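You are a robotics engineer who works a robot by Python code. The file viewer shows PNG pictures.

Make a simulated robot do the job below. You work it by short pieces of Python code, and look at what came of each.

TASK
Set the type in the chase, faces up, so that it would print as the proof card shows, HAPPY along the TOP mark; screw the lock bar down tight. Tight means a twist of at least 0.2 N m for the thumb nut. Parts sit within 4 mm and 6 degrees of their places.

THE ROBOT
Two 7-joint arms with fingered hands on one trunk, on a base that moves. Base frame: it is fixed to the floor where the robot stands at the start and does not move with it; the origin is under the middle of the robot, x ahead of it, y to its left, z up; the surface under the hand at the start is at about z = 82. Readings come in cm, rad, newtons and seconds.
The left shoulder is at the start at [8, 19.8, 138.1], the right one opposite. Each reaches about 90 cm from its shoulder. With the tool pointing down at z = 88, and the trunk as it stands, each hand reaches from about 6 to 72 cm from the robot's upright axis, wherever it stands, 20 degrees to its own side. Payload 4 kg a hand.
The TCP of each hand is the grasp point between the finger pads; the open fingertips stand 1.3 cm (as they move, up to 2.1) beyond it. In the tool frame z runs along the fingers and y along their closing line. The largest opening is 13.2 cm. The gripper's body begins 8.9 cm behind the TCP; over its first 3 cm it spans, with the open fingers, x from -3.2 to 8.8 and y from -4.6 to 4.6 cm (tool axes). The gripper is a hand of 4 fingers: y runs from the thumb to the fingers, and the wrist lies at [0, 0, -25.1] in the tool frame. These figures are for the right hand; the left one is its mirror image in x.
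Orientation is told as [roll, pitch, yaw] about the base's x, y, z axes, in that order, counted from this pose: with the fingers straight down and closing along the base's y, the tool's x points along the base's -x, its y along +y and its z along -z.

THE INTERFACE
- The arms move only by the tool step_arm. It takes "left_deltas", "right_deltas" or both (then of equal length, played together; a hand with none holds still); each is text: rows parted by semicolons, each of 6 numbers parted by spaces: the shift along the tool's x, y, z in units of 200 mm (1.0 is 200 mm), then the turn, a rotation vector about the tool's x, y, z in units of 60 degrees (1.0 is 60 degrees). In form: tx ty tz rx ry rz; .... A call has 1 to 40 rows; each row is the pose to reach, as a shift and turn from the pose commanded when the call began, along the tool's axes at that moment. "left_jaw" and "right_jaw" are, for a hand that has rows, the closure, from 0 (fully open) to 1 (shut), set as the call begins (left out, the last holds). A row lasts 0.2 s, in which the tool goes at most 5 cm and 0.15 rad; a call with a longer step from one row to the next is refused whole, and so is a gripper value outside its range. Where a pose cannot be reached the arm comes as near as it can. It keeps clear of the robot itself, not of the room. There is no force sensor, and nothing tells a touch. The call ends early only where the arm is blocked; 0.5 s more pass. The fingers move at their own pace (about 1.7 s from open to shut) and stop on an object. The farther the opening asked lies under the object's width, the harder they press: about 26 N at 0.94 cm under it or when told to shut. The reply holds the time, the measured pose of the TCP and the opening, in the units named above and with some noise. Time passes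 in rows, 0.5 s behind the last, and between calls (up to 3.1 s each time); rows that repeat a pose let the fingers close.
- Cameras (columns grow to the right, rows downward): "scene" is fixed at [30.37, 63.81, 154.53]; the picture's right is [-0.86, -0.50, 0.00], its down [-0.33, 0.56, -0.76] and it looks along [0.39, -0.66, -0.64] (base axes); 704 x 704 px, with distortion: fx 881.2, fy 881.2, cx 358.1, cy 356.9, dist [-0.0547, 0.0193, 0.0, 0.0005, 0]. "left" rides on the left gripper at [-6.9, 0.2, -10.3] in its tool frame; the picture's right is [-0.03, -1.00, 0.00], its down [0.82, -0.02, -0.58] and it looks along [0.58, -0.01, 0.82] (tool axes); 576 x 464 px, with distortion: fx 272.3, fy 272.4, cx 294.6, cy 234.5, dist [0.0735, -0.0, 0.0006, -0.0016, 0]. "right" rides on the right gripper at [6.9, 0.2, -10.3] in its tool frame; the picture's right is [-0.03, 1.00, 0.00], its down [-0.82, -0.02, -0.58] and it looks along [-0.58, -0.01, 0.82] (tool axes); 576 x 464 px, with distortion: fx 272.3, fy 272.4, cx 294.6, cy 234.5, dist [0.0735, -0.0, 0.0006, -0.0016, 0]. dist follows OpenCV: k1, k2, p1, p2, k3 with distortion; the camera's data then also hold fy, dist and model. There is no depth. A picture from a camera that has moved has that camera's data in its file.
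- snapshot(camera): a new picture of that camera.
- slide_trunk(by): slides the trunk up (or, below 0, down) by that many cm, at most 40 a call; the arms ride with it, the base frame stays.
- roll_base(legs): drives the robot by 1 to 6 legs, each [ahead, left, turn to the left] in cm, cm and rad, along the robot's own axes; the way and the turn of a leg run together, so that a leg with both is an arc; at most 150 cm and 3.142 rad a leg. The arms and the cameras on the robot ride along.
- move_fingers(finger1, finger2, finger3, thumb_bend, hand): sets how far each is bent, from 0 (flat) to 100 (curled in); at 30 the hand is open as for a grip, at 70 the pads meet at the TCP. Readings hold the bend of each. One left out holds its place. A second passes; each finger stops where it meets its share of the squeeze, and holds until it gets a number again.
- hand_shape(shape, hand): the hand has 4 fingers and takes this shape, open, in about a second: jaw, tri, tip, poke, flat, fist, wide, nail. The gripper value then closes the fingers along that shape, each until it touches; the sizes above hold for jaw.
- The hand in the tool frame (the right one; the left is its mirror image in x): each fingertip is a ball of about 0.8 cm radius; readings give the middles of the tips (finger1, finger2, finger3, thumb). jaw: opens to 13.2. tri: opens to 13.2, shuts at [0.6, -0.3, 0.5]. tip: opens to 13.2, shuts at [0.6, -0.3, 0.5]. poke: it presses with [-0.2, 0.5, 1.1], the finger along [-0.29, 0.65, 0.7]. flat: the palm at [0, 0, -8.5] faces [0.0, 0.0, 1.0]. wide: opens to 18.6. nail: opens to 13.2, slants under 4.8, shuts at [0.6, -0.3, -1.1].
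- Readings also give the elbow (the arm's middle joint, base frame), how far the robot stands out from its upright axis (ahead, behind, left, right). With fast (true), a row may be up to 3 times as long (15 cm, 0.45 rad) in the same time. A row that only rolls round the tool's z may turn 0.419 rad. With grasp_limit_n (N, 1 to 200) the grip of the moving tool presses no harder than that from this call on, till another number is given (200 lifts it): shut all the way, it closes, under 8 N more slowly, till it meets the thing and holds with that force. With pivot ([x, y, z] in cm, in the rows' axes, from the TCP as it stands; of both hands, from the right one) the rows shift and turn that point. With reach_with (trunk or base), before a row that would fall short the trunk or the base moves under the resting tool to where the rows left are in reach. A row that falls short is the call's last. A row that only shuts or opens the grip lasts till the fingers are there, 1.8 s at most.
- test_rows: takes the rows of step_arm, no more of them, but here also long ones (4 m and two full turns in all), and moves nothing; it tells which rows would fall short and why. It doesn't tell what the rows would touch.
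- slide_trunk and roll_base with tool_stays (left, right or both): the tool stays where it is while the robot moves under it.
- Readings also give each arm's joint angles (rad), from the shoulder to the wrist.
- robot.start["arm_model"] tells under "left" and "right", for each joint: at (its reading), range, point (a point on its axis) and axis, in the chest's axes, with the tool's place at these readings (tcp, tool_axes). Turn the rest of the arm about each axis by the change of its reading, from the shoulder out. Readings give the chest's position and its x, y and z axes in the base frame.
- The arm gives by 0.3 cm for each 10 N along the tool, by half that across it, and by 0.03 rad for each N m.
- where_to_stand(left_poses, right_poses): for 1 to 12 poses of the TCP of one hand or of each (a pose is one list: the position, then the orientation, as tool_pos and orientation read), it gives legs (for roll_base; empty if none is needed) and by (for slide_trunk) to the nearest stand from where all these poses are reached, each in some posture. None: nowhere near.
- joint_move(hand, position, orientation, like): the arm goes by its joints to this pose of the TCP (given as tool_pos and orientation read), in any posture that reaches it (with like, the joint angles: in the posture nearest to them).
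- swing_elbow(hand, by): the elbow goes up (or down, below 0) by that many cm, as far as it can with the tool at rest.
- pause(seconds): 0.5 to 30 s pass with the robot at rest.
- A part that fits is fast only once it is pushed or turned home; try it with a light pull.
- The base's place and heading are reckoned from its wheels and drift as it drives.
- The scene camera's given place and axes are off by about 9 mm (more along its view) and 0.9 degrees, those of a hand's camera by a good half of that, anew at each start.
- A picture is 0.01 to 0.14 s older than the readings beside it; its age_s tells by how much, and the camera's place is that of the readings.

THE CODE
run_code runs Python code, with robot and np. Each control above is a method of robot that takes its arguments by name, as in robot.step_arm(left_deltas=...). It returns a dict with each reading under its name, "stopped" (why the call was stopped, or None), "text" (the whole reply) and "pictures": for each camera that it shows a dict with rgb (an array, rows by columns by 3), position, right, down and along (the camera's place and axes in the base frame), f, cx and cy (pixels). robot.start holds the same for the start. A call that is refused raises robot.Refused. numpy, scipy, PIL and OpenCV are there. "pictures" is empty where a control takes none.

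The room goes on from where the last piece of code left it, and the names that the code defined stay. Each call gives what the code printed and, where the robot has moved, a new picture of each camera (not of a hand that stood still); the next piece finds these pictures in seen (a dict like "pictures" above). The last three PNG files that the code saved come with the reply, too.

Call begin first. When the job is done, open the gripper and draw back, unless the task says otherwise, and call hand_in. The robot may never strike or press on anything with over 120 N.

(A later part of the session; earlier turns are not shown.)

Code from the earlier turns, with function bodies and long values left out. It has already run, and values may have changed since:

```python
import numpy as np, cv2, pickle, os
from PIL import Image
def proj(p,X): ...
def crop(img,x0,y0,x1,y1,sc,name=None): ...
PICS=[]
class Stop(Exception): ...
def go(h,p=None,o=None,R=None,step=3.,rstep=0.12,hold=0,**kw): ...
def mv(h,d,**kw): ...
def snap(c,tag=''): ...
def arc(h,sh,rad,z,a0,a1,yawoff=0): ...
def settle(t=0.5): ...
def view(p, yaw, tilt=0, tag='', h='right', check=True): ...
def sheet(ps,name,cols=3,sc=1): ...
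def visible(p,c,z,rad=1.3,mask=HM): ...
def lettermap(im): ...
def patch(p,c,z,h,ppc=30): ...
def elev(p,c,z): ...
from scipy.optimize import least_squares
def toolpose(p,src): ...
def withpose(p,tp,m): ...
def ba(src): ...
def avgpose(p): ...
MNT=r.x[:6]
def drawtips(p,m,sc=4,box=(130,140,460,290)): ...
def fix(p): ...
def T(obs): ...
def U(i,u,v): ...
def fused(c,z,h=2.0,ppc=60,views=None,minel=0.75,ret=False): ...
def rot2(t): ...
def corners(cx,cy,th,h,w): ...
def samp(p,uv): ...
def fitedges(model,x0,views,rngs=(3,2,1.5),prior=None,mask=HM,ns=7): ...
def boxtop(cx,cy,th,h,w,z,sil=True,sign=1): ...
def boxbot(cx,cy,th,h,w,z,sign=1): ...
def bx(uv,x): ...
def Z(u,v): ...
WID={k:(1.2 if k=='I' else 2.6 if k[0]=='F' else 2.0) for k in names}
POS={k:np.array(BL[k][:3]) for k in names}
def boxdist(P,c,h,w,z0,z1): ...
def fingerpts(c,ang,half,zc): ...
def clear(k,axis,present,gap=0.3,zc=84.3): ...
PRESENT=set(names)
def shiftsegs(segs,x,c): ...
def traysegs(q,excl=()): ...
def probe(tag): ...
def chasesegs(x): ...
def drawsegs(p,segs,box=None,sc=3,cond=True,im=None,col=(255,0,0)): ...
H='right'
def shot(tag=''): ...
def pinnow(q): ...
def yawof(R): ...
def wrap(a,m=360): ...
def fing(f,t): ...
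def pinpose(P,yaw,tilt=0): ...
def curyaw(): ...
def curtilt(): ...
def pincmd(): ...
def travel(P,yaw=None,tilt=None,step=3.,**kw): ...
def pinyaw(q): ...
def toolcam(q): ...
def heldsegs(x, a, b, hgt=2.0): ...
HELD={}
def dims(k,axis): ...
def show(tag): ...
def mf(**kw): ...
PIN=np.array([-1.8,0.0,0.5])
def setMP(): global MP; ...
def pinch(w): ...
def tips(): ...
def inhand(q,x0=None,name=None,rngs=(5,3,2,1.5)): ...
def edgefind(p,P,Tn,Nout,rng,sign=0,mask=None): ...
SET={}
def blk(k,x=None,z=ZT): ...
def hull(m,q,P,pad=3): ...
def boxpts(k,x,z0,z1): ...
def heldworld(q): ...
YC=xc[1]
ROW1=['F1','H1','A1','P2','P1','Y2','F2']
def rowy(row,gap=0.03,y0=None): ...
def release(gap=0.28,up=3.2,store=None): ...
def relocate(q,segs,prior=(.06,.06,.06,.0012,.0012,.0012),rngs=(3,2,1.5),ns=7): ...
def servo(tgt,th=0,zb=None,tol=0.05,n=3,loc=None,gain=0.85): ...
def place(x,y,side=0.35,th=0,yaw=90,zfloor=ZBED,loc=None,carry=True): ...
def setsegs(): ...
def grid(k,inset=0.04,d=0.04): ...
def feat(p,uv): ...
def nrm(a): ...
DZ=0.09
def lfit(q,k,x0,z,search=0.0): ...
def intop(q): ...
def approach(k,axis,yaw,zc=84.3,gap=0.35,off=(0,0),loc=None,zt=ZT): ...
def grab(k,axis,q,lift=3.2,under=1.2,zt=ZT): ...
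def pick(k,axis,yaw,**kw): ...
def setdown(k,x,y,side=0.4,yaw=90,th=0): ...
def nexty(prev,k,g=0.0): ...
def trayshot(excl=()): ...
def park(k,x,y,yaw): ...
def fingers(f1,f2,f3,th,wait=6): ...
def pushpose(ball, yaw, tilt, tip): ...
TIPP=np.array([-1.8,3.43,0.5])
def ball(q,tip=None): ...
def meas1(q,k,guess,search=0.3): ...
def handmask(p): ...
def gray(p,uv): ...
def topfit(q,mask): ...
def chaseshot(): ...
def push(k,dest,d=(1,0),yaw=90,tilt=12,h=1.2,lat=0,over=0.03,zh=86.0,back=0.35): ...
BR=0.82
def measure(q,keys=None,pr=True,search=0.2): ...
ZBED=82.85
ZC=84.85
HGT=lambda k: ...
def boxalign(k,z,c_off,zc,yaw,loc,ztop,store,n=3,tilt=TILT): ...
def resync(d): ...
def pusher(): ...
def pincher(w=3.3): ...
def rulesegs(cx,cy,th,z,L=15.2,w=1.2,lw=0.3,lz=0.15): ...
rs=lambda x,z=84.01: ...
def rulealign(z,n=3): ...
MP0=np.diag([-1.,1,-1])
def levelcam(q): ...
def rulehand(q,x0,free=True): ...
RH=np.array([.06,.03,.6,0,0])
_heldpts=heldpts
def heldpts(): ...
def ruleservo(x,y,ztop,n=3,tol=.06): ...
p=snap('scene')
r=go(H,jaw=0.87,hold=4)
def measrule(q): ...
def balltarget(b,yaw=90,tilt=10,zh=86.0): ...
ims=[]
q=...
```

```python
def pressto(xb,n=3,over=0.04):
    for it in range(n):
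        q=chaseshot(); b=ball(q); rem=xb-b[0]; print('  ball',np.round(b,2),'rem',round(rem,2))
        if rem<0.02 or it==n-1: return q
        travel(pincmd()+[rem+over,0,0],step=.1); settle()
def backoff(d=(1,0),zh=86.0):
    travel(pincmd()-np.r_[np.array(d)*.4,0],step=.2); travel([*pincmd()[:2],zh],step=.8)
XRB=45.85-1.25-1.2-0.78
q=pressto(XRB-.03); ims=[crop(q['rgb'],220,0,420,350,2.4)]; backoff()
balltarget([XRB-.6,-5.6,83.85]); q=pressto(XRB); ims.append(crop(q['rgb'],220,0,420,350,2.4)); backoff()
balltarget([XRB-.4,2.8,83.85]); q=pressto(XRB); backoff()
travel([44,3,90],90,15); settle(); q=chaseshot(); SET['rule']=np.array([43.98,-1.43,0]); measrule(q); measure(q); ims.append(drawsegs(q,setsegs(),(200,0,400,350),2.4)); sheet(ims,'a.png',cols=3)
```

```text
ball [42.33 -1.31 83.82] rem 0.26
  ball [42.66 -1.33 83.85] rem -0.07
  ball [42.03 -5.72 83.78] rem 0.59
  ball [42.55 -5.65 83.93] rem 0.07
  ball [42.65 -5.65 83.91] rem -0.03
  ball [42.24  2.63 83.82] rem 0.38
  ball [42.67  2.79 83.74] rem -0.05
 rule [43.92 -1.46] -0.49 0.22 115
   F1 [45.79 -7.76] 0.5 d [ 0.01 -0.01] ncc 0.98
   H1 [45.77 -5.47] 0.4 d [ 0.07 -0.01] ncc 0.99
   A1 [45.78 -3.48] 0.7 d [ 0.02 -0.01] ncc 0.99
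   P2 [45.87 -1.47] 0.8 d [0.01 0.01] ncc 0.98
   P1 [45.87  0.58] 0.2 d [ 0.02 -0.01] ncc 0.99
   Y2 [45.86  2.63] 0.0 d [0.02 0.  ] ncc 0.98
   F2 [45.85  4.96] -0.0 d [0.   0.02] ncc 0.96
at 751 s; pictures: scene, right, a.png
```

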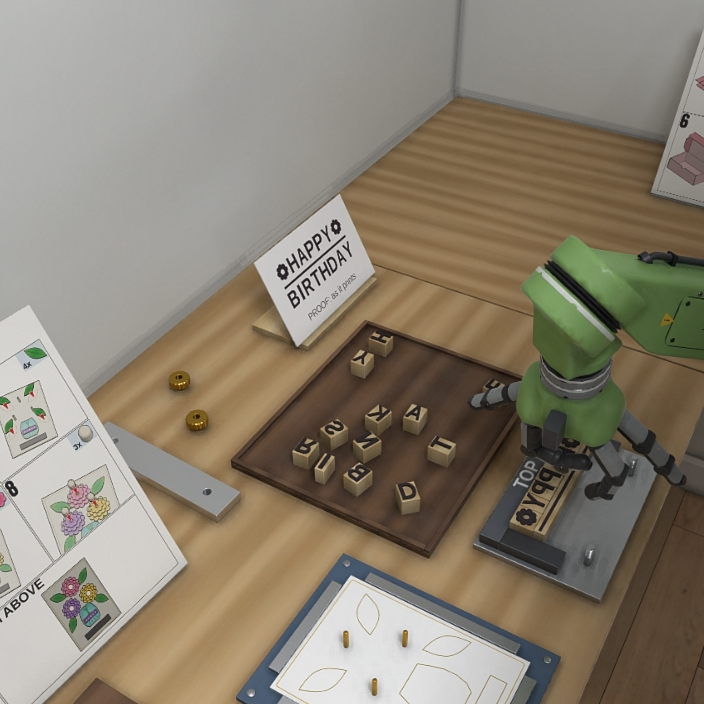

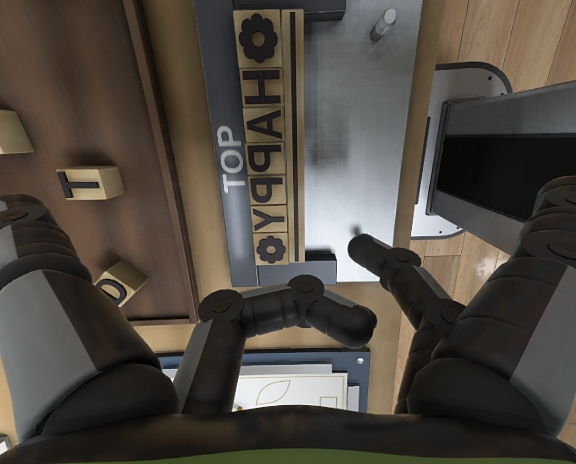

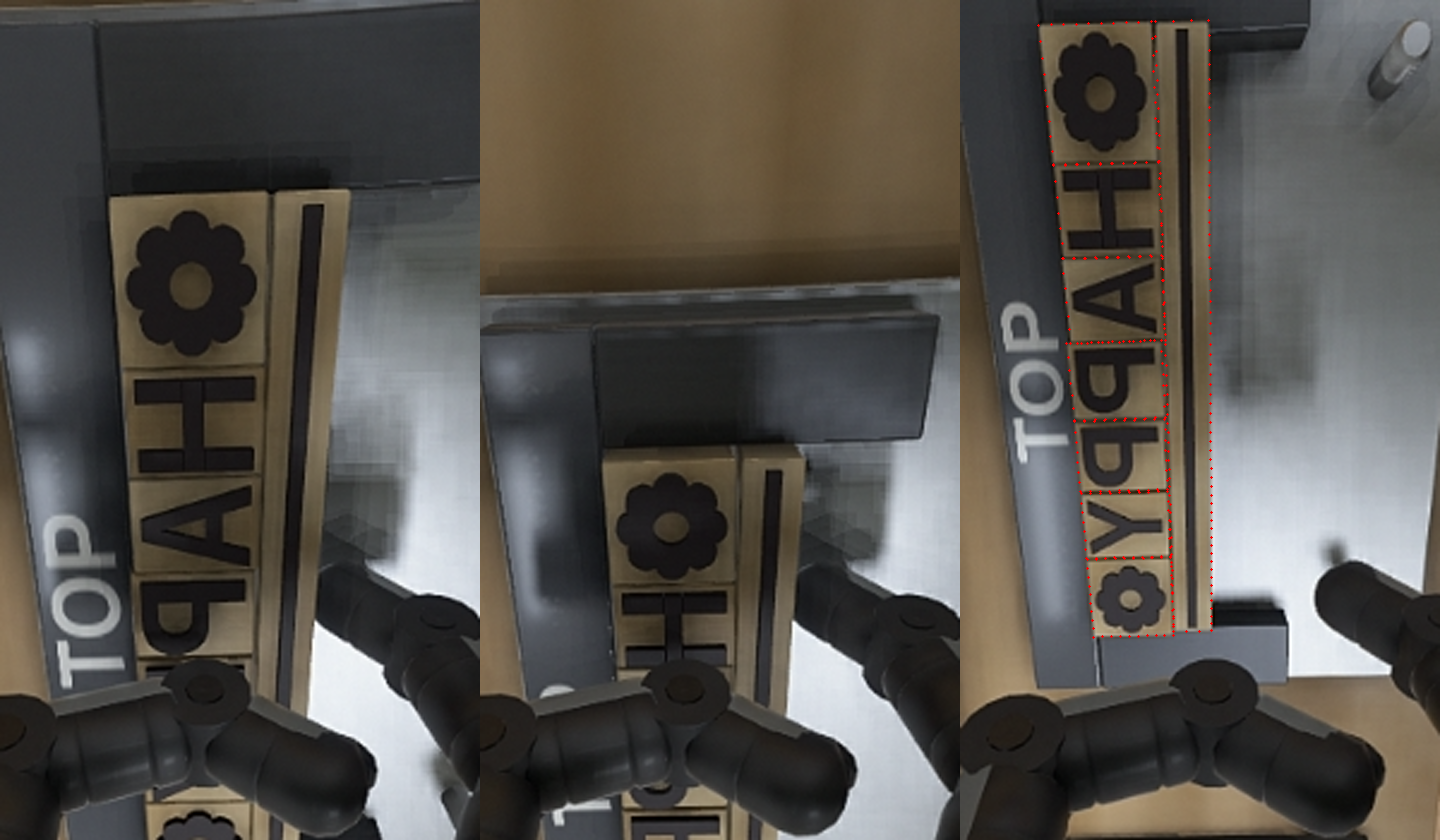

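```python
balltarget([XRB-.35,-6.2,83.85]); q=pressto(XRB+.13); backoff()
travel([44,3,90],90,15); settle(); q=chaseshot(); measrule(q); measure(q); Image.fromarray(drawsegs(q,setsegs(),(200,0,400,350),3)).save('a.png')
pincher()
for k in ('I','B','R','D','T','A2','H2','Y1'): print(k,np.round(np.degrees(POS[k][2]),1),'h',clear(k,'h',PRESENT),'  w',clear(k,'w',PRESENT))
```

```text
ball [42.32 -6.2  83.91] rem 0.43
  ball [42.77 -6.25 83.99] rem -0.02
 rule [43.96 -1.45] -0.15 0.2 114
   F1 [45.82 -7.75] 0.2 d [0.02 0.01] ncc 0.98
   H1 [45.83 -5.46] -0.0 d [0.06 0.01] ncc 0.99
   A1 [45.82 -3.47] 0.3 d [0.04 0.01] ncc 0.99
   P2 [45.86 -1.47] 0.6 d [-0.01 -0.  ] ncc 0.98
   P1 [45.85  0.58] -0.0 d [-0.02  0.  ] ncc 0.99
   Y2 [45.85  2.63] -0.1 d [-0.01  0.  ] ncc 0.98
   F2 [45.84  4.96] 0.0 d [-0.01 -0.  ] ncc 0.97
I 94.9 h [(0.32, 'S'), (0.81, 'N'), (1.15, 'R')]   w [(-0.93, 'R'), (-0.39, 'B'), (2.61, 'N')]
B -102.2 h [(0.89, 'N'), (2.02, 'I'), (3.31, 'D')]   w [(-0.2, 'I'), (0.9, 'D'), (1.81, 'R')]
R 93.9 h [(-0.54, 'S'), (1.61, 'I'), (3.41, 'N')]   w [(-0.93, 'I'), (1.68, 'S'), (1.79, 'B')]
D 133.9 h [(2.09, 'B'), (3.24, 'N'), (3.63, 'T')]   w [(1.91, 'B'), (3.85, 'T'), (5.69, 'I')]
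T 0.2 h [(1.21, 'A2'), (2.86, 'N'), (3.03, 'K')]   w [(2.04, 'D'), (3.05, 'A2'), (5.16, 'B')]
A2 -85.6 h [(1.85, 'N'), (1.95, 'K'), (2.62, 'T')]   w [(0.1, 'K'), (1.61, 'T'), (4.13, 'N')]
H2 -0.1 h [(2.87, 'Y1'), (9.65, 'A2'), (10.41, 'K')]   w [(-0.26, 'Y1'), (8.71, 'K'), (9.87, 'A2')]
Y1 92.4 h [(-0.25, 'H2'), (5.49, 'K'), (6.8, 'S')]   w [(2.91, 'H2'), (6.11, 'K'), (6.37, 'A2')]
at 766 s; pictures: scene, right, a.png
```

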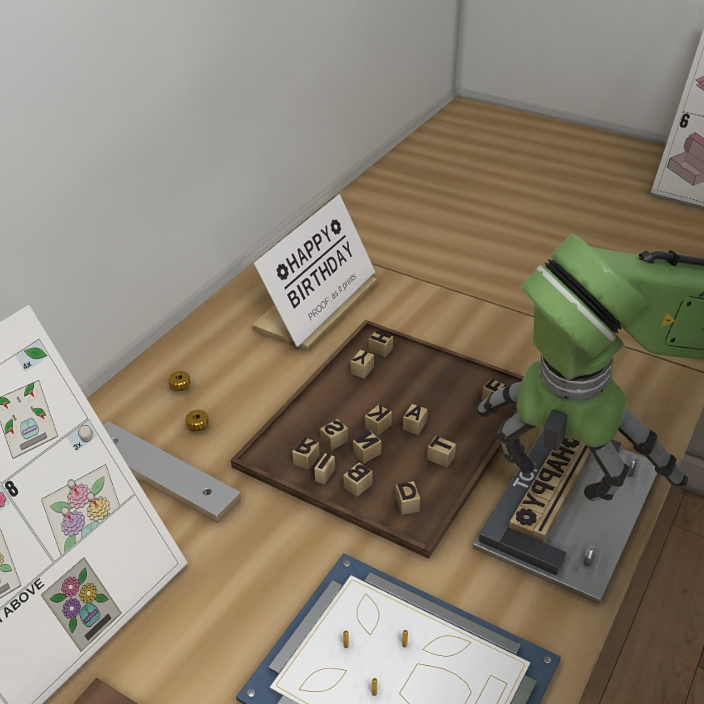

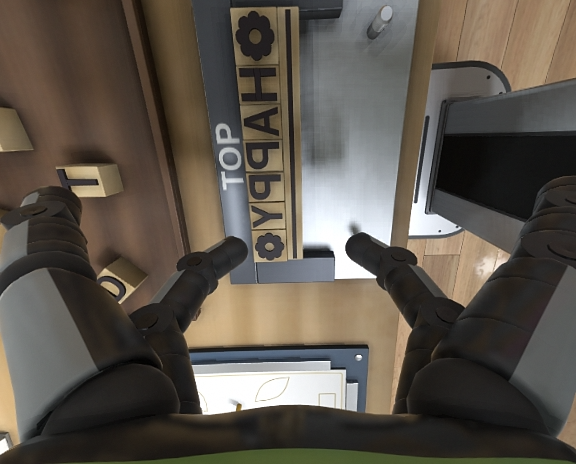

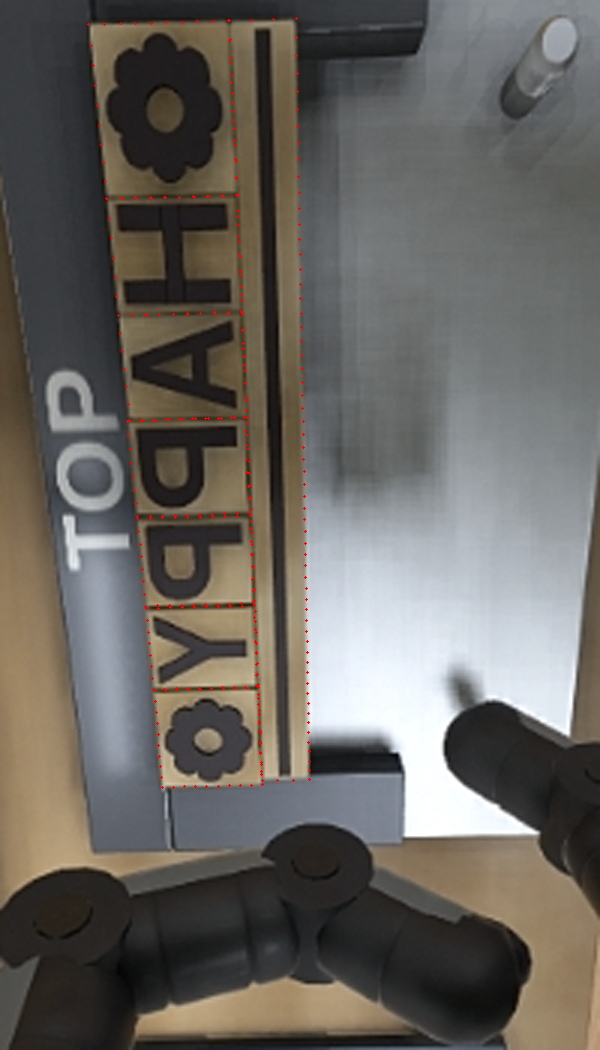

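```python
ZTRAY=82.8
def place(x,y,side=(0,0.35),th=0,yaw=90,zfloor=None,loc=None):
    zfloor=zfloor or ZBED; zoff=2.0-HELD['x'][2]; s_=np.array(side,float); t=np.array([x,y])
    travel([*pincmd()[:2],88.5]); travel([*(t+s_),88.5],yaw); travel([*(t+s_),zfloor+2.6+zoff],step=1.5); settle()
    servo(t+s_,th,zfloor+2.6,tol=0.1,n=2,loc=loc)
    travel(pincmd()+[0,0,-2.4],step=.4); settle()
    if s_.any():
        q,e=servo(t+s_,th,zfloor+.2,tol=0.1,n=1,loc=loc)
        travel(pincmd()+e-np.r_[s_,0]*.9,step=.12)
    q,e=servo(t,th,zfloor+.2,n=3,loc=loc)
    travel(pincmd()+[0,0,e[2]-.25],step=.1); settle()
    q=(loc or chaseshot)(); u=intop(q); w=heldworld(q); print(' down',np.round(w[0],2),round(w[2],1),*u); HELD['q']=q
    return q
ims=pick('I','h',np.degrees(POS['I'][2])-90,gap=0.3)
ims+=park('I',64.5,-9.5,-90); sheet(ims,'a.png',cols=2)
```

```text
gap 3.21 mid -0.01 z 0.48 0.47 | spread [10.28 -1.31] [-10.19  -1.22]
 z 86.1 e [ 0.04 -0.01 -0.09] yaw -0.3 blk moved [0.01 0.  ] 0.19 164 0.96
 z 86.1 e [-0.07  0.03  0.02] yaw -0.3 blk moved [-0.    0.01] 0.2 163 0.96
 z 84.3 e [ 0.05 -0.01  0.21] yaw -0.0 blk moved [0.02 0.01] 0.18 121 0.95
 z 84.3 e [ 0.04 -0.02  0.15] yaw -0.1 blk moved [0.02 0.01] 0.2 121 0.94
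 z 84.3 e [-0.   -0.   -0.09] yaw -0.1 blk moved [0.01 0.01] 0.19 130 0.95
 closed gap 2.30 mid -0.05 z 0.63 0.68 | spread [10.28 -1.31] [-10.42  -1.28]
 in hand [ 0.02 -0.09  0.36] deg [ 1.1  0.4 -0.8] 0.12 68
 letter (array([ 0.05, -0.1 , -0.68]), np.float32(0.95))
 lifted gap 2.30 mid -0.05 z 0.63 0.68 | spread [10.28 -1.31] [-10.42  -1.28] (array([ 0.04, -0.11, -1.75]), np.float32(0.94))
  servo e [ 0.15  0.06 -0.06] yaw 1.5 vis-cmd [-0.03 -0.02  0.06] 0.22 85 held [ 0.04 -0.12 -1.74] 0.95
 down [64.125 -9.588 82.638]
 open gap 3.15 mid -0.02 z 0.51 0.58 | spread [10.28 -1.31] [-10.31  -1.29]
 parked I [64.147 -9.455] 0.3345943990504285 0.9712788
at 790 s; pictures: scene, right, a.png
```

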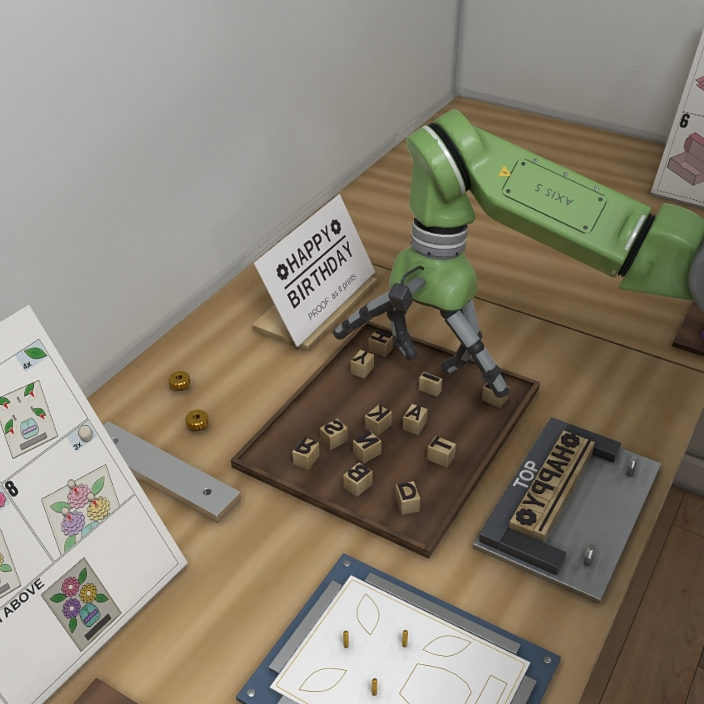

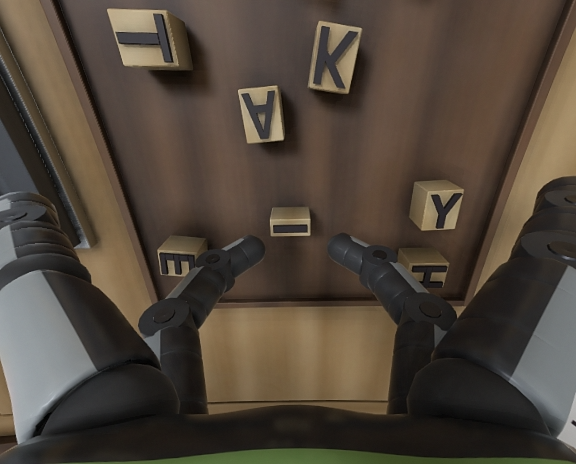

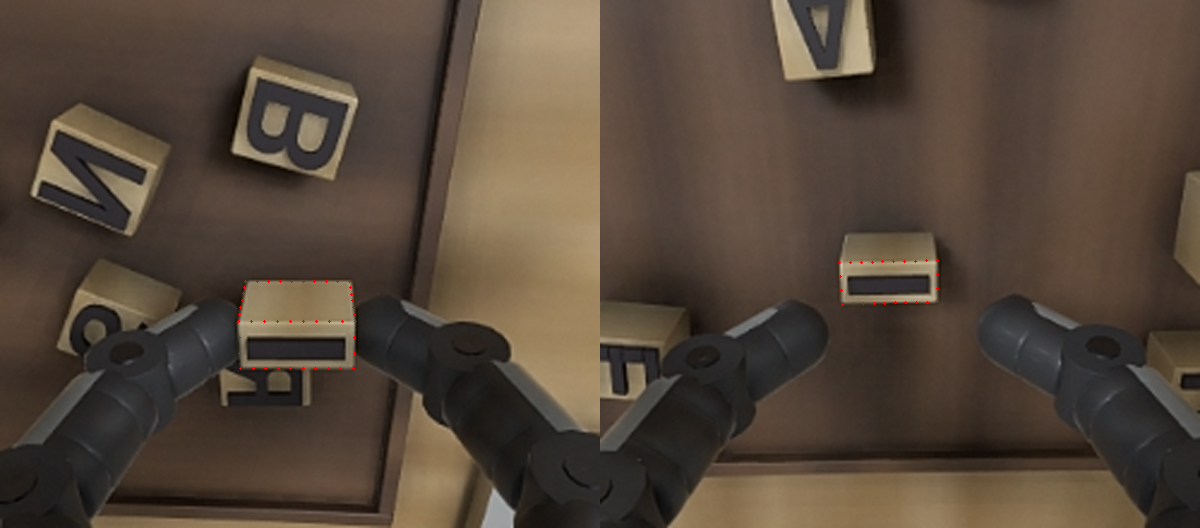

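```python
X2=42.10
ims=pick('B','w',np.degrees(POS['B'][2])+180); print(HELD['up'])
q=place(X2-.03,-6.05,side=(-.35,0),yaw=180); ims.append(cv2.resize(HELD['im'],None,fx=.8,fy=.8))
release(); q=chaseshot(); measure(q,['B']); ims.append(drawsegs(q,setsegs(),(170,110,420,330),2.4)); sheet(ims,'a.png',cols=3)
```

```text
gap 2.91 mid 0.04 z 0.47 0.58 | spread [10.28 -1.31] [-10.17  -1.11]
 z 86.1 e [0.12 0.03 0.11] yaw -0.6 blk moved [0. 0.] 0.27 135 0.96
 z 86.1 e [0.02 0.06 0.03] yaw -0.7 blk moved [0.01 0.  ] 0.22 131 0.96
 z 84.3 e [-0.01 -0.   -0.1 ] yaw -0.4 blk moved [0.01 0.01] 0.25 129 0.94
 z 84.3 e [ 0.    0.   -0.07] yaw -0.6 blk moved [0.01 0.01] 0.25 127 0.94
 closed gap 1.56 mid -0.01 z 0.60 0.63 | spread [10.28 -1.31] [-10.24  -1.21]
 in hand [-0.02  0.01  0.49] deg [ 0.8 -0.4 -0.2] 0.2 69
 letter (array([ 0.09,  0.03, -0.22]), np.float32(0.93))
 lifted gap 1.56 mid -0.01 z 0.60 0.63 | spread [10.28 -1.31] [-10.24  -1.21] (array([ 0.08,  0.03, -0.91]), np.float32(0.92))
179.38280741158485
  servo e [-0.01  0.15  0.04] yaw 0.2 vis-cmd [ 0.12 -0.12 -0.04] 0.18 64 held [ 0.11  0.03 -0.27] 0.94
  servo e [-0.03  0.04  0.  ] yaw 0.2 vis-cmd [ 0.15 -0.13 -0.04] 0.18 76 held [ 0.11  0.03 -0.3 ] 0.94
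  servo e [ 0.12 -0.11  0.02] yaw 0.2 vis-cmd [-0.01  0.01 -0.05] 0.09 21 held [ 0.1   0.03 -0.29] 0.94
  servo e [0.14 0.08 0.07] yaw 0.1 vis-cmd [-0.11 -0.07 -0.12] 0.18 22 held [ 0.1   0.03 -0.25] 0.94
  servo e [ 0.06  0.02 -0.03] yaw 0.1 vis-cmd [-0.15 -0.07 -0.08] 0.21 20 held [ 0.11  0.03 -0.22] 0.94
  servo e [ 0.05 -0.03  0.  ] yaw -0.1 vis-cmd [-0.16 -0.04 -0.09] 0.16 20 held [ 0.14  0.04 -0.01] 0.95
 down [41.99 -5.96 82.87] 0.0 [0.23 0.05 0.  ] 0.94
 open gap 2.56 mid 0.01 z 0.51 0.58 | spread [10.28 -1.31] [-10.35  -1.43]
   B [42.08 -5.94] 0.2 d [0.08 0.01] ncc 0.96
at 819 s; pictures: scene, right, a.png
```

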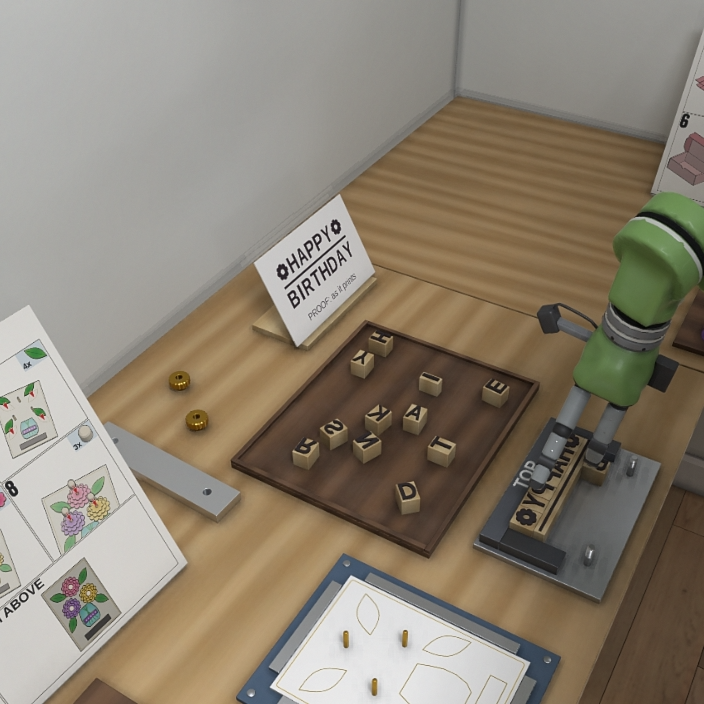

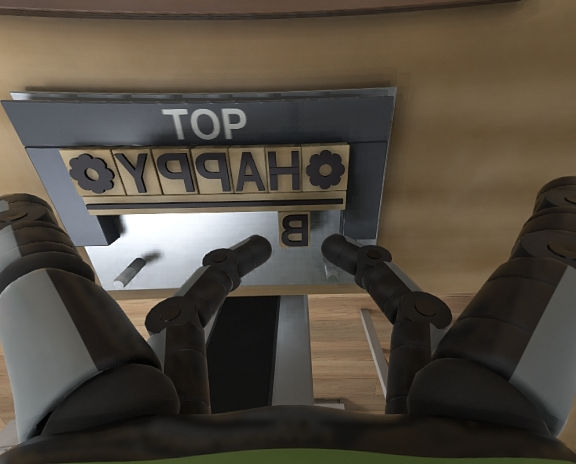

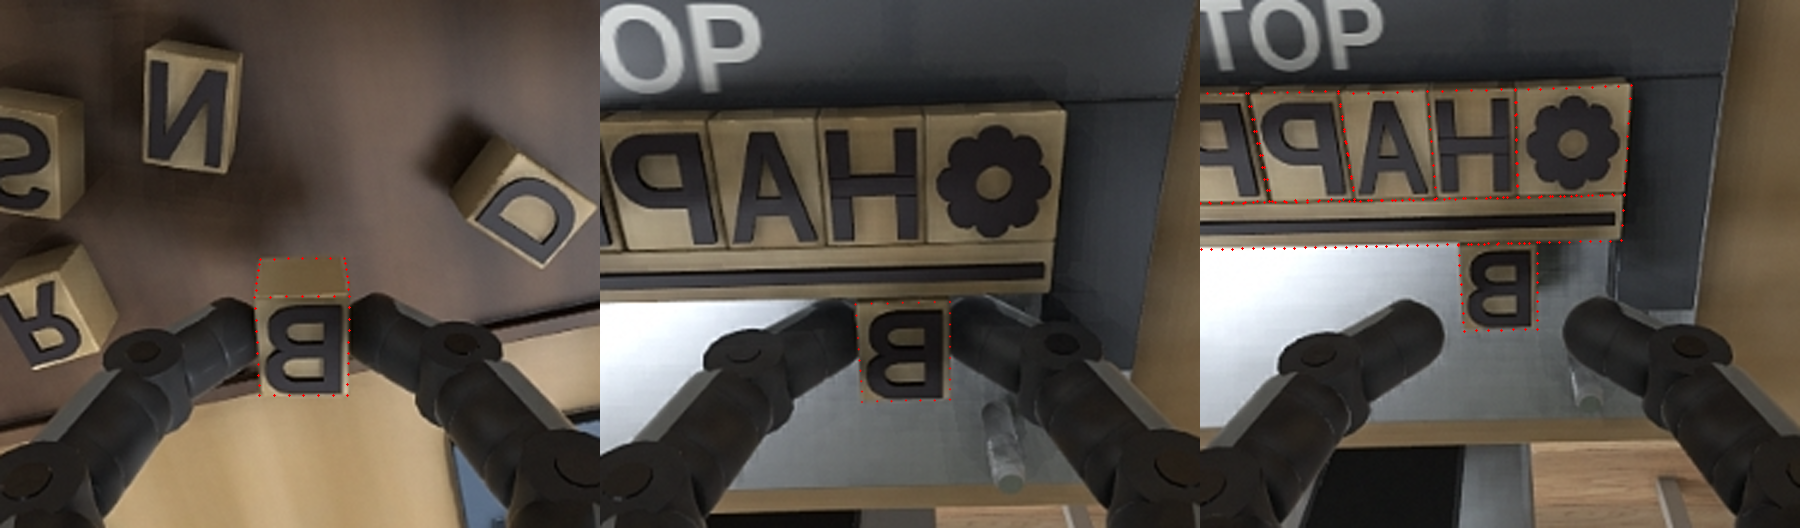

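```python
REF={k:SET[k].copy() for k in ROW1}
_cs=chaseshot
def chaseshot():
    q=_cs(); O=[];X=[]
    for k,x in REF.items():
        x2,c=lfit(q,k,x,ZC)
        if c>0.92 and np.abs(x2[:2]-x[:2]).max()<0.4: O.append(proj(q,[*x2[:2],ZC+DZ])[0]); X.append([*x[:2],ZC+DZ])
    if len(O)>=2:
        O=np.array(O);X=np.array(X)
        r=least_squares(lambda d:np.r_[((proj(q,X-d)-O)/0.7).ravel(),d/0.07],np.zeros(3),loss='soft_l1'); d=r.x
        tp_=(q['tool'][0]+d,q['tool'][1]); q=withpose(q,tp_,MNT); q['tool']=tp_
    q['nref']=len(O); return q
travel([55,-5,89],60); 
ims=pick('Y1','w',np.degrees(POS['Y1'][2])-180); print(HELD['up'])
travel([*pincmd()[:2],88.5]); travel([62,-5,89],0)
q=place(X2-.03,3.27,side=(-.35,0),yaw=180); ims.append(cv2.resize(HELD['im'],None,fx=.8,fy=.8))
release(); q=chaseshot(); measure(q,['B','Y1']); ims.append(drawsegs(q,setsegs(),(170,110,420,330),2.4)); sheet(ims,'a.png',cols=3)
```

```text
gap 3.08 mid 0.03 z 0.56 0.60 | spread [10.28 -1.31] [-10.51  -1.42]
 z 86.1 e [ 0.07 -0.01  0.09] yaw 0.6 blk moved [0.01 0.  ] 0.21 134 0.96
 z 86.1 e [ 0.03 -0.    0.05] yaw 0.4 blk moved [ 0.02 -0.01] 0.2 138 0.96
 z 84.3 e [0.04 0.03 0.23] yaw 0.4 blk moved [0.01 0.  ] 0.22 121 0.96
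 z 84.3 e [ 0.    0.01 -0.02] yaw 0.4 blk moved [0.01 0.  ] 0.22 129 0.95
 closed gap 1.53 mid -0.03 z 0.66 0.61 | spread [10.28 -1.31] [-10.51  -1.42]
 in hand [0.02 0.02 0.33] deg [ 0.1 -1.1 -0.6] 0.19 69
 letter (array([-0.01,  0.03,  0.38]), np.float32(0.95))
 lifted gap 1.53 mid -0.03 z 0.66 0.61 | spread [10.28 -1.31] [-10.51  -1.42] (array([-0.  ,  0.03,  0.37]), np.float32(0.96))
-179.57003160161747
  servo e [ 0.06 -0.15  0.03] yaw -0.6 vis-cmd [-0.07  0.17 -0.03] 0.18 66 held [-0.01  0.02  0.64] 0.93
  servo e [ 0.05  0.01 -0.04] yaw -0.2 vis-cmd [-0.11  0.14  0.02] 0.21 70 held [-0.01  0.02  0.67] 0.93
  servo e [-0.11  0.05 -0.01] yaw 0.0 vis-cmd [ 0.05  0.09 -0.01] 0.21 35 held [-0.01  0.02  0.64] 0.92
  servo e [0.08 0.01 0.03] yaw -0.2 vis-cmd [-0.    0.09 -0.04] 0.17 34 held [-0.01  0.02  0.58] 0.92
  servo e [ 0.03  0.04 -0.04] yaw -0.2 vis-cmd [-0.02  0.04  0.01] 0.19 33 held [-0.01  0.02  0.61] 0.92
 down [42.08  3.17 82.84] 0.2 [0.01 0.02 0.64] 0.91
 open gap 2.65 mid 0.04 z 0.52 0.46 | spread [10.28 -1.31] [-9.96 -1.05]
   B [42.1  -5.98] 0.4 d [ 0.02 -0.04] ncc 0.95
   Y1 [42.1   3.19] 0.8 d [0.02 0.02] ncc 0.93
at 856 s; pictures: scene, right, a.png
```

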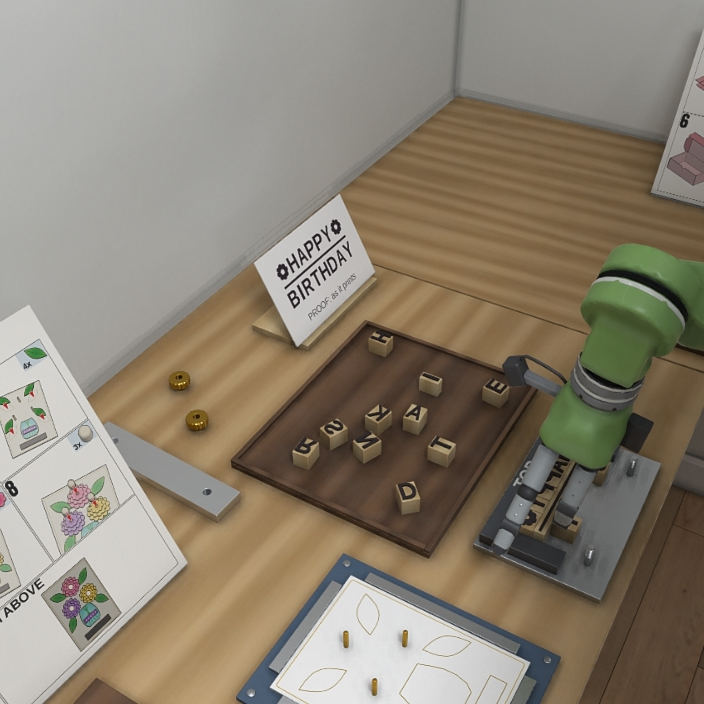

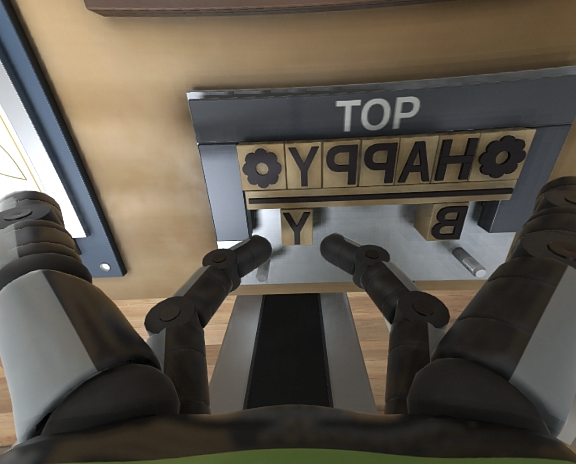

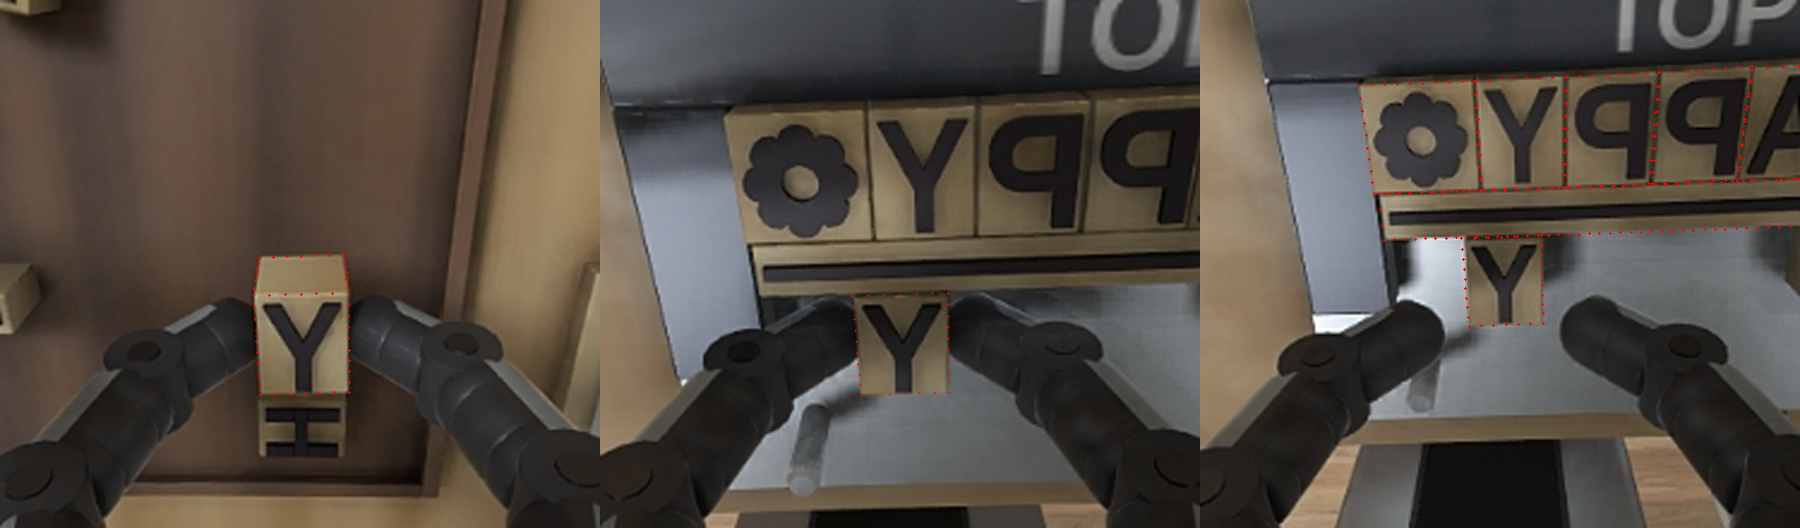

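```python
def pusher(which=2):
    global TIPP
    if pincmd()[2]<88.4: travel([*pincmd()[:2],88.5])
    mv(H,[0,0,0],lim=200); fingers(0,54,54,0,wait=3); T_=fingers(0,54,100,0) if which==2 else fingers(0,100,54,0); mv(H,[0,0,0],lim=10); print(T_[1],T_[2])
    assert T_[2 if which==2 else 1][2]<-4
    TIPP=np.array([-1.8,3.43 if which==2 else -3.43,.5])
pusher(2)
ims=[push('Y1',5.40,d=(0,1),yaw=180,tilt=12,h=1.0,lat=0.2)]
pusher(3)
ims+=[push('B',8.10,d=(0,-1),yaw=180,tilt=12,h=1.0,lat=-0.2)]
travel([41,-1.3,89],180,15); settle(); q=chaseshot(); measure(q); ims.append(drawsegs(q,setsegs(),(130,60,463,353),1.8)[:528,:600]); 
sheet([cv2.resize(i,(600,528)) for i in ims],'a.png',cols=3)
```

```text
[-1.88  3.43  0.54] [-1.76  2.26 -4.46]
  push Y1 [42.11  5.26] -1.6 ncc 0.94 rem 0.14 ball rem 0.35 lat 0.15 z 0.93
  push Y1 [42.06  5.32] 0.5 ncc 0.94 rem 0.08 ball rem 0.06 lat 0.16 z 0.92
  push Y1 [42.05  5.32] 0.5 ncc 0.94 rem 0.08 ball rem 0.03 lat 0.16 z 0.92
[-1.83 -2.22 -4.48] [-1.78 -3.51  0.54]
  push B [41.99 -7.94] 4.9 ncc 0.84 rem 0.16 ball rem 0.13 lat -0.17 z 1.05
  push B [42.   -8.03] 2.7 ncc 0.83 rem 0.07 ball rem 0.04 lat -0.2 z 1.14
  push B [42.05 -8.06] -0.2 ncc 0.8 rem 0.04 ball rem 0.05 lat -0.24 z 0.8
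   F1 [45.84 -7.74] -0.2 d [0.03 0.01] ncc 0.98
   H1 [45.84 -5.46] 0.1 d [ 0.01 -0.  ] ncc 0.99
   A1 [45.84 -3.47] 0.5 d [ 0.02 -0.  ] ncc 0.98
   P2 [45.84 -1.47] 0.9 d [-0.02 -0.01] ncc 0.99
   P1 [45.84  0.58] 0.6 d [-0.02  0.  ] ncc 0.99
   Y2 [45.83  2.64] -0.0 d [-0.02  0.  ] ncc 0.97
   F2 [45.84  4.97] 0.4 d [0.   0.01] ncc 0.97
   B [42.01 -8.1 ] 0.1 d [-0.04 -0.04] ncc 0.95
   Y1 [42.02  4.82] 0.1 d [-0.03 -0.51] ncc 0.95
at 902 s; pictures: scene, right, a.png
```

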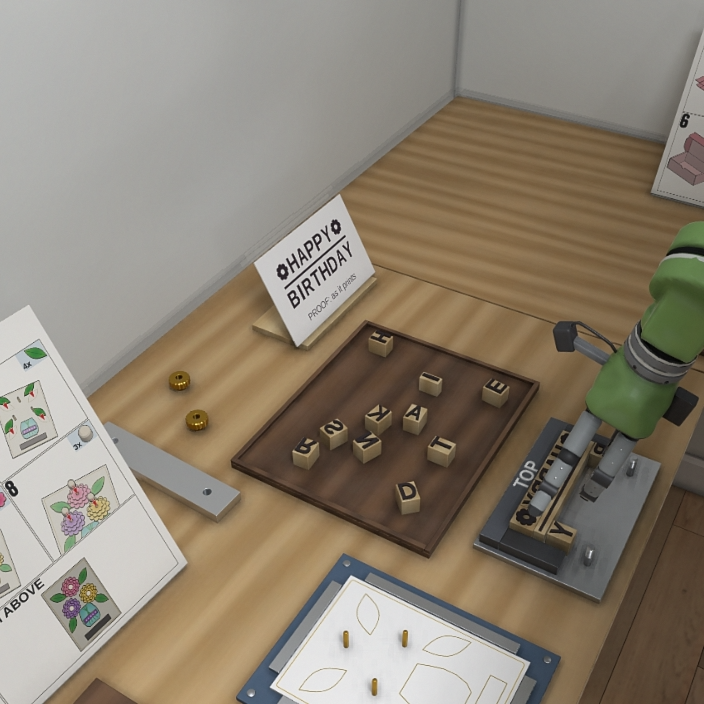

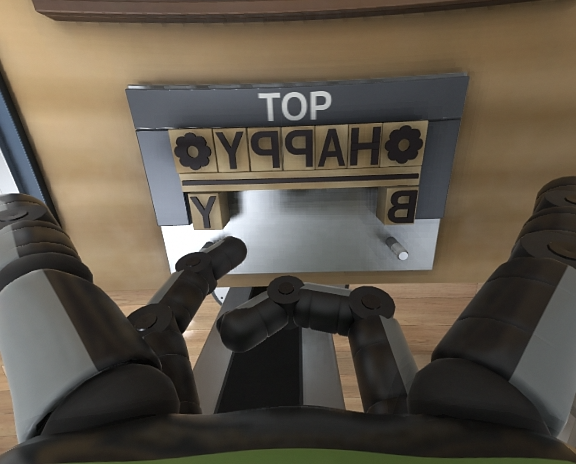

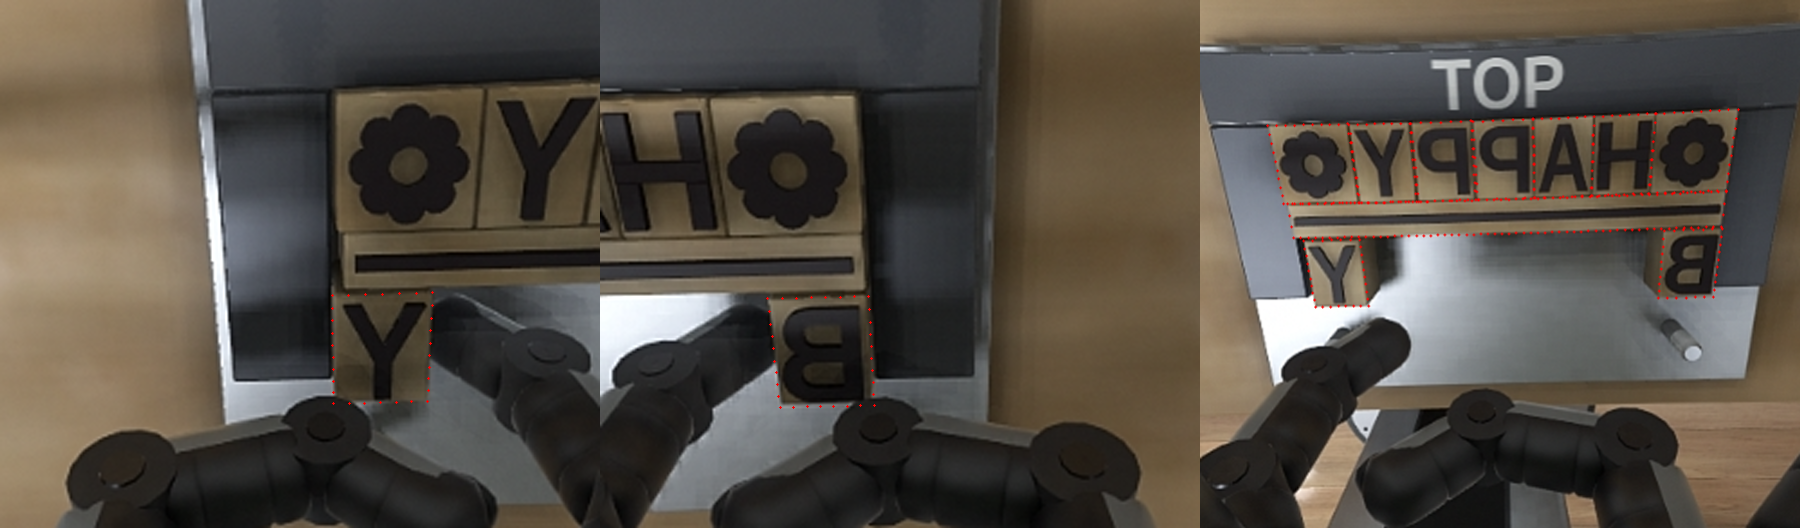

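```python
ims=[]
for p in PICS[-11:]:
    q=fix(p); q['mask']=None; x,c=lfit(q,'Y1',[42.05,5.1,0],ZC,0.5); print(p['id'],np.round(x,2),round(c,2),np.round(pinnow(q),2),p['tips'][1:3].round(2).tolist())
    ims.append(cv2.resize(p['rgb'][100:400,40:540],None,fx=.9,fy=.9))
sheet(ims,'a.png',cols=4)
```

```text
371 [42.32  4.44 -0.24] 0.38 [41.95  4.56 85.96] [[-1.88, 3.43, 0.54], [-1.83, 2.05, -4.42]]
372 [42.48  4.69  0.23] 0.33 [41.78  4.53 83.88] [[-1.79, 3.47, 0.49], [-1.83, 2.05, -4.42]]
373 [42.16  5.28 -0.03] 0.9 [41.94  6.68 83.73] [[-1.86, 3.18, 0.47], [-1.83, 2.05, -4.42]]
374 [42.14  5.34  0.01] 0.92 [41.98  6.98 83.83] [[-1.82, 3.27, 0.53], [-1.83, 2.05, -4.42]]
375 [42.14  5.35  0.01] 0.93 [41.97  7.01 83.82] [[-1.82, 3.27, 0.53], [-1.83, 2.05, -4.42]]
376 [42.04  4.74  0.  ] 0.33 [41.95 -7.3  85.77] [[-1.83, -2.22, -4.48], [-1.78, -3.51, 0.54]]
377 [41.5   4.63 -0.19] 0.36 [41.96 -7.27 83.99] [[-1.83, -2.22, -4.48], [-1.78, -3.51, 0.54]]
378 [42.05  5.1   0.  ] 0 [41.89 -9.59 83.85] [[-1.83, -2.22, -4.48], [-1.86, -3.36, 0.53]]
379 [42.05  5.1   0.  ] 0 [41.87 -9.69 83.98] [[-1.83, -2.22, -4.48], [-1.86, -3.36, 0.53]]
380 [42.05  5.1   0.  ] 0 [41.83 -9.68 83.78] [[-1.83, -2.22, -4.48], [-1.84, -3.59, 0.53]]
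381 [42.1   4.87  0.  ] 0.95 [40.99 -1.09 89.05] [[-1.83, -2.22, -4.48], [-1.81, -3.39, 0.49]]
at 902 s; pictures: a.png
```

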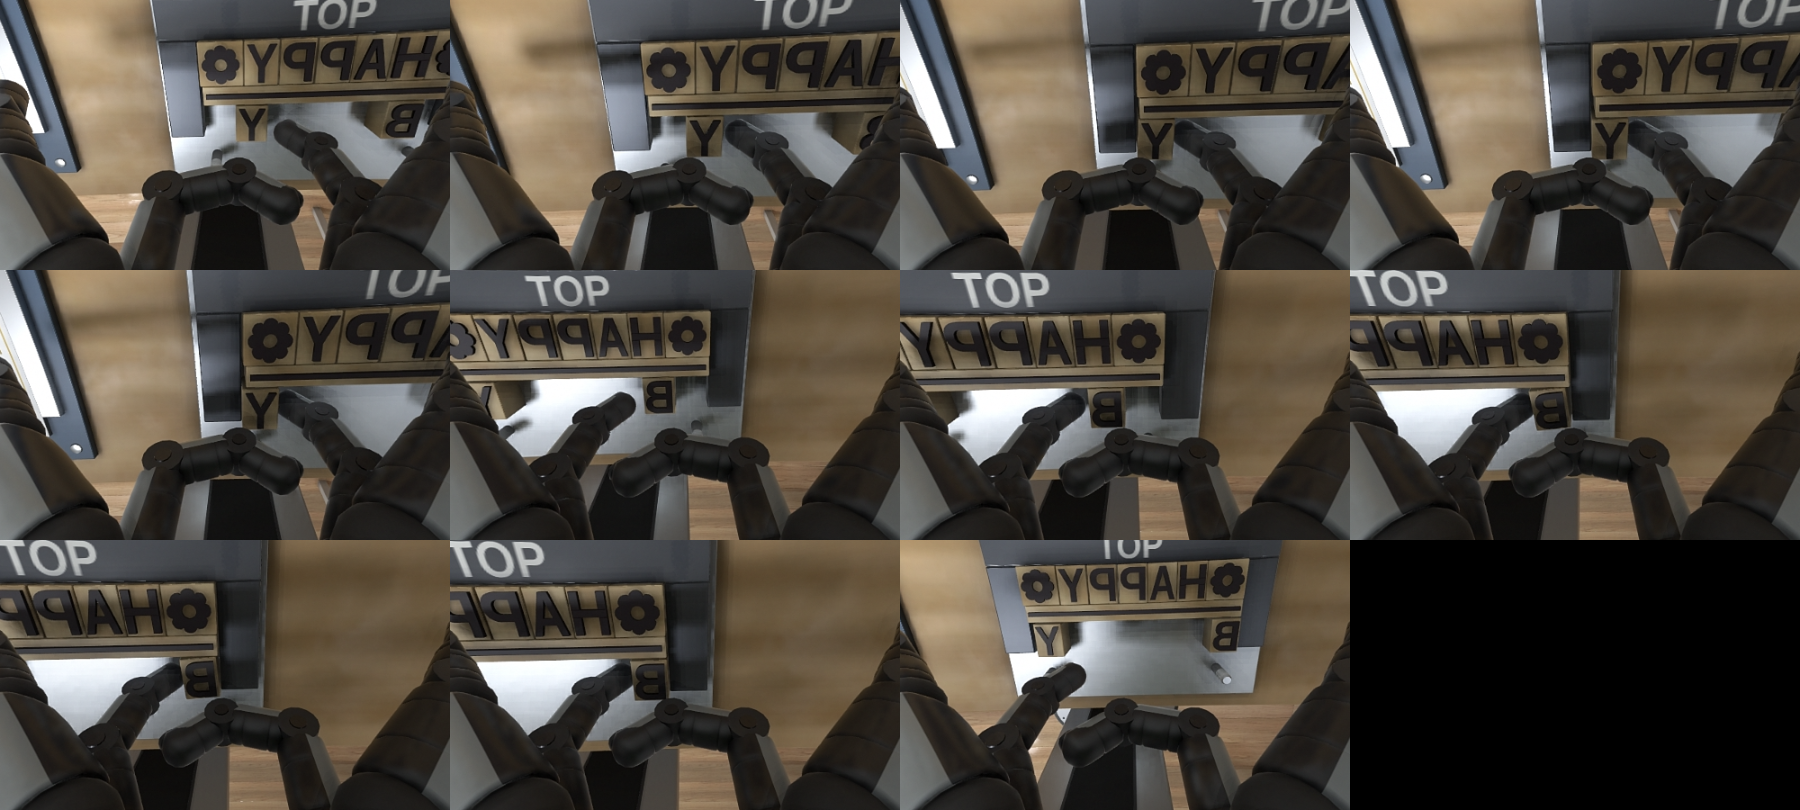

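```python
def ball(q,tip=None):
    t=q['tips'][1 if TIPP[1]>0 else 2]; t=np.array([-1.8,0.5*(t[1]+TIPP[1]) if abs(t[1]-TIPP[1])<.12 else t[1],.5])
    return q['tool'][0]+q['tool'][1]@t
def push(k,dest,d=(1,0),yaw=90,tilt=12,h=1.0,lat=0,zh=86.0,back=0.9,mid=None):
    d=np.array(d,float); n=np.array([-d[1],d[0]]); half=(HGT(k)-.02)/2 if d[0] else WID[k]/2
    c=SET[k][:2]; s0=c-d*(half+BR+0.35)+n*lat
    if pincmd()[2]<zh-.1: travel([*pincmd()[:2],zh])
    travel(pushpose([*s0,max(zh,min(pincmd()[2],87.5))],yaw,tilt,TIPP),yaw,tilt,step=2); travel(pushpose([*s0,zh],yaw,tilt,TIPP)); settle()
    for z in (zh,ZBED+h):
        if z!=zh: travel(pincmd()+[0,0,z-zh],step=.5); settle()
        q=chaseshot()
        if z==zh:
            x,cc=meas1(q,k,SET[k],0.2); c=SET[k][:2]; s0=c-d*(half+BR+0.35)+n*lat
            if cc<0.75: print('not seen',cc); raise Stop()
        e=np.r_[s0,z]-ball(q); 
        if np.abs(e).max()>0.6: print(e); raise Stop()
        travel(pincmd()+e*.9)
    c0=SET[k].copy(); dist=dest-c@d; done=-0.35
    stops=([mid] if mid else [])+[dist-0.25]
    for s_ in stops:
        if s_>done: travel(pincmd()+np.r_[d*(s_-done),0],step=.15); settle(); done=s_
        SET[k]=np.r_[c0[:2]+d*max(done,0),SET[k][2]]
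        if s_!=stops[-1]:
            q=chaseshot(); x,cc=meas1(q,k,SET[k]); b=ball(q); print('  mid',k,np.round(x[:2],2),round(np.degrees(x[2]),1),'ncc',round(cc,2),'lat',round((b[:2]-x[:2])@n,2),'gap',round((x[:2]-b[:2])@d-half,2),'z',round(b[2]-ZBED,2))
            if cc<0.75 or abs(wrap(np.degrees(x[2])))>8: raise Stop()
    for it in range(3):
        q=chaseshot(); x,cc=meas1(q,k,SET[k]); b=ball(q); rem=dest-x[:2]@d; brem=(dest-half-BR)-b[:2]@d
        print('  push',k,np.round(x[:2],2),round(np.degrees(x[2]),1),'ncc',round(cc,2),'rem',round(rem,2),'ball rem',round(brem,2),'lat',round((b[:2]-x[:2])@n,2),'z',round(b[2]-ZBED,2))
        if cc<0.7 or abs(wrap(np.degrees(x[2])))>12: raise Stop()
        if brem<-0.08 or rem<0.04 or it==2: break
        travel(pincmd()+np.r_[d*min(rem+.02,brem+.1),0],step=.1); settle()
    travel(pincmd()-np.r_[d*back,0],step=.2); settle(); travel([*pincmd()[:2],zh+.5],step=.8); settle()
    q=chaseshot(); x,cc=meas1(q,k,SET[k]); print('  after',k,np.round(x[:2],2),round(np.degrees(x[2]),1),round(cc,2))
    return drawsegs(q,blk(k,SET[k],ZC),(170,110,420,330),2.4)
pusher(2)
ims=[push('Y1',5.37,d=(0,1),yaw=180,tilt=12,h=1.0,lat=0.1)]; sheet(ims,'a.png',cols=1); pincher()
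```

```text
[-1.77  3.41  0.43] [-1.83  2.23 -4.38]
  push Y1 [42.06  4.8 ] -0.1 ncc 0.94 rem 0.57 ball rem 0.97 lat 0.12 z 0.95
  push Y1 [42.02  4.94] -1.4 ncc 0.96 rem 0.43 ball rem 0.48 lat 0.16 z 1.13
  push Y1 [42.08  5.19] -1.9 ncc 0.96 rem 0.18 ball rem 0.21 lat 0.14 z 0.93
  after Y1 [42.08  5.21] -1.2 0.95
at 931 s; pictures: scene, right, a.png
```

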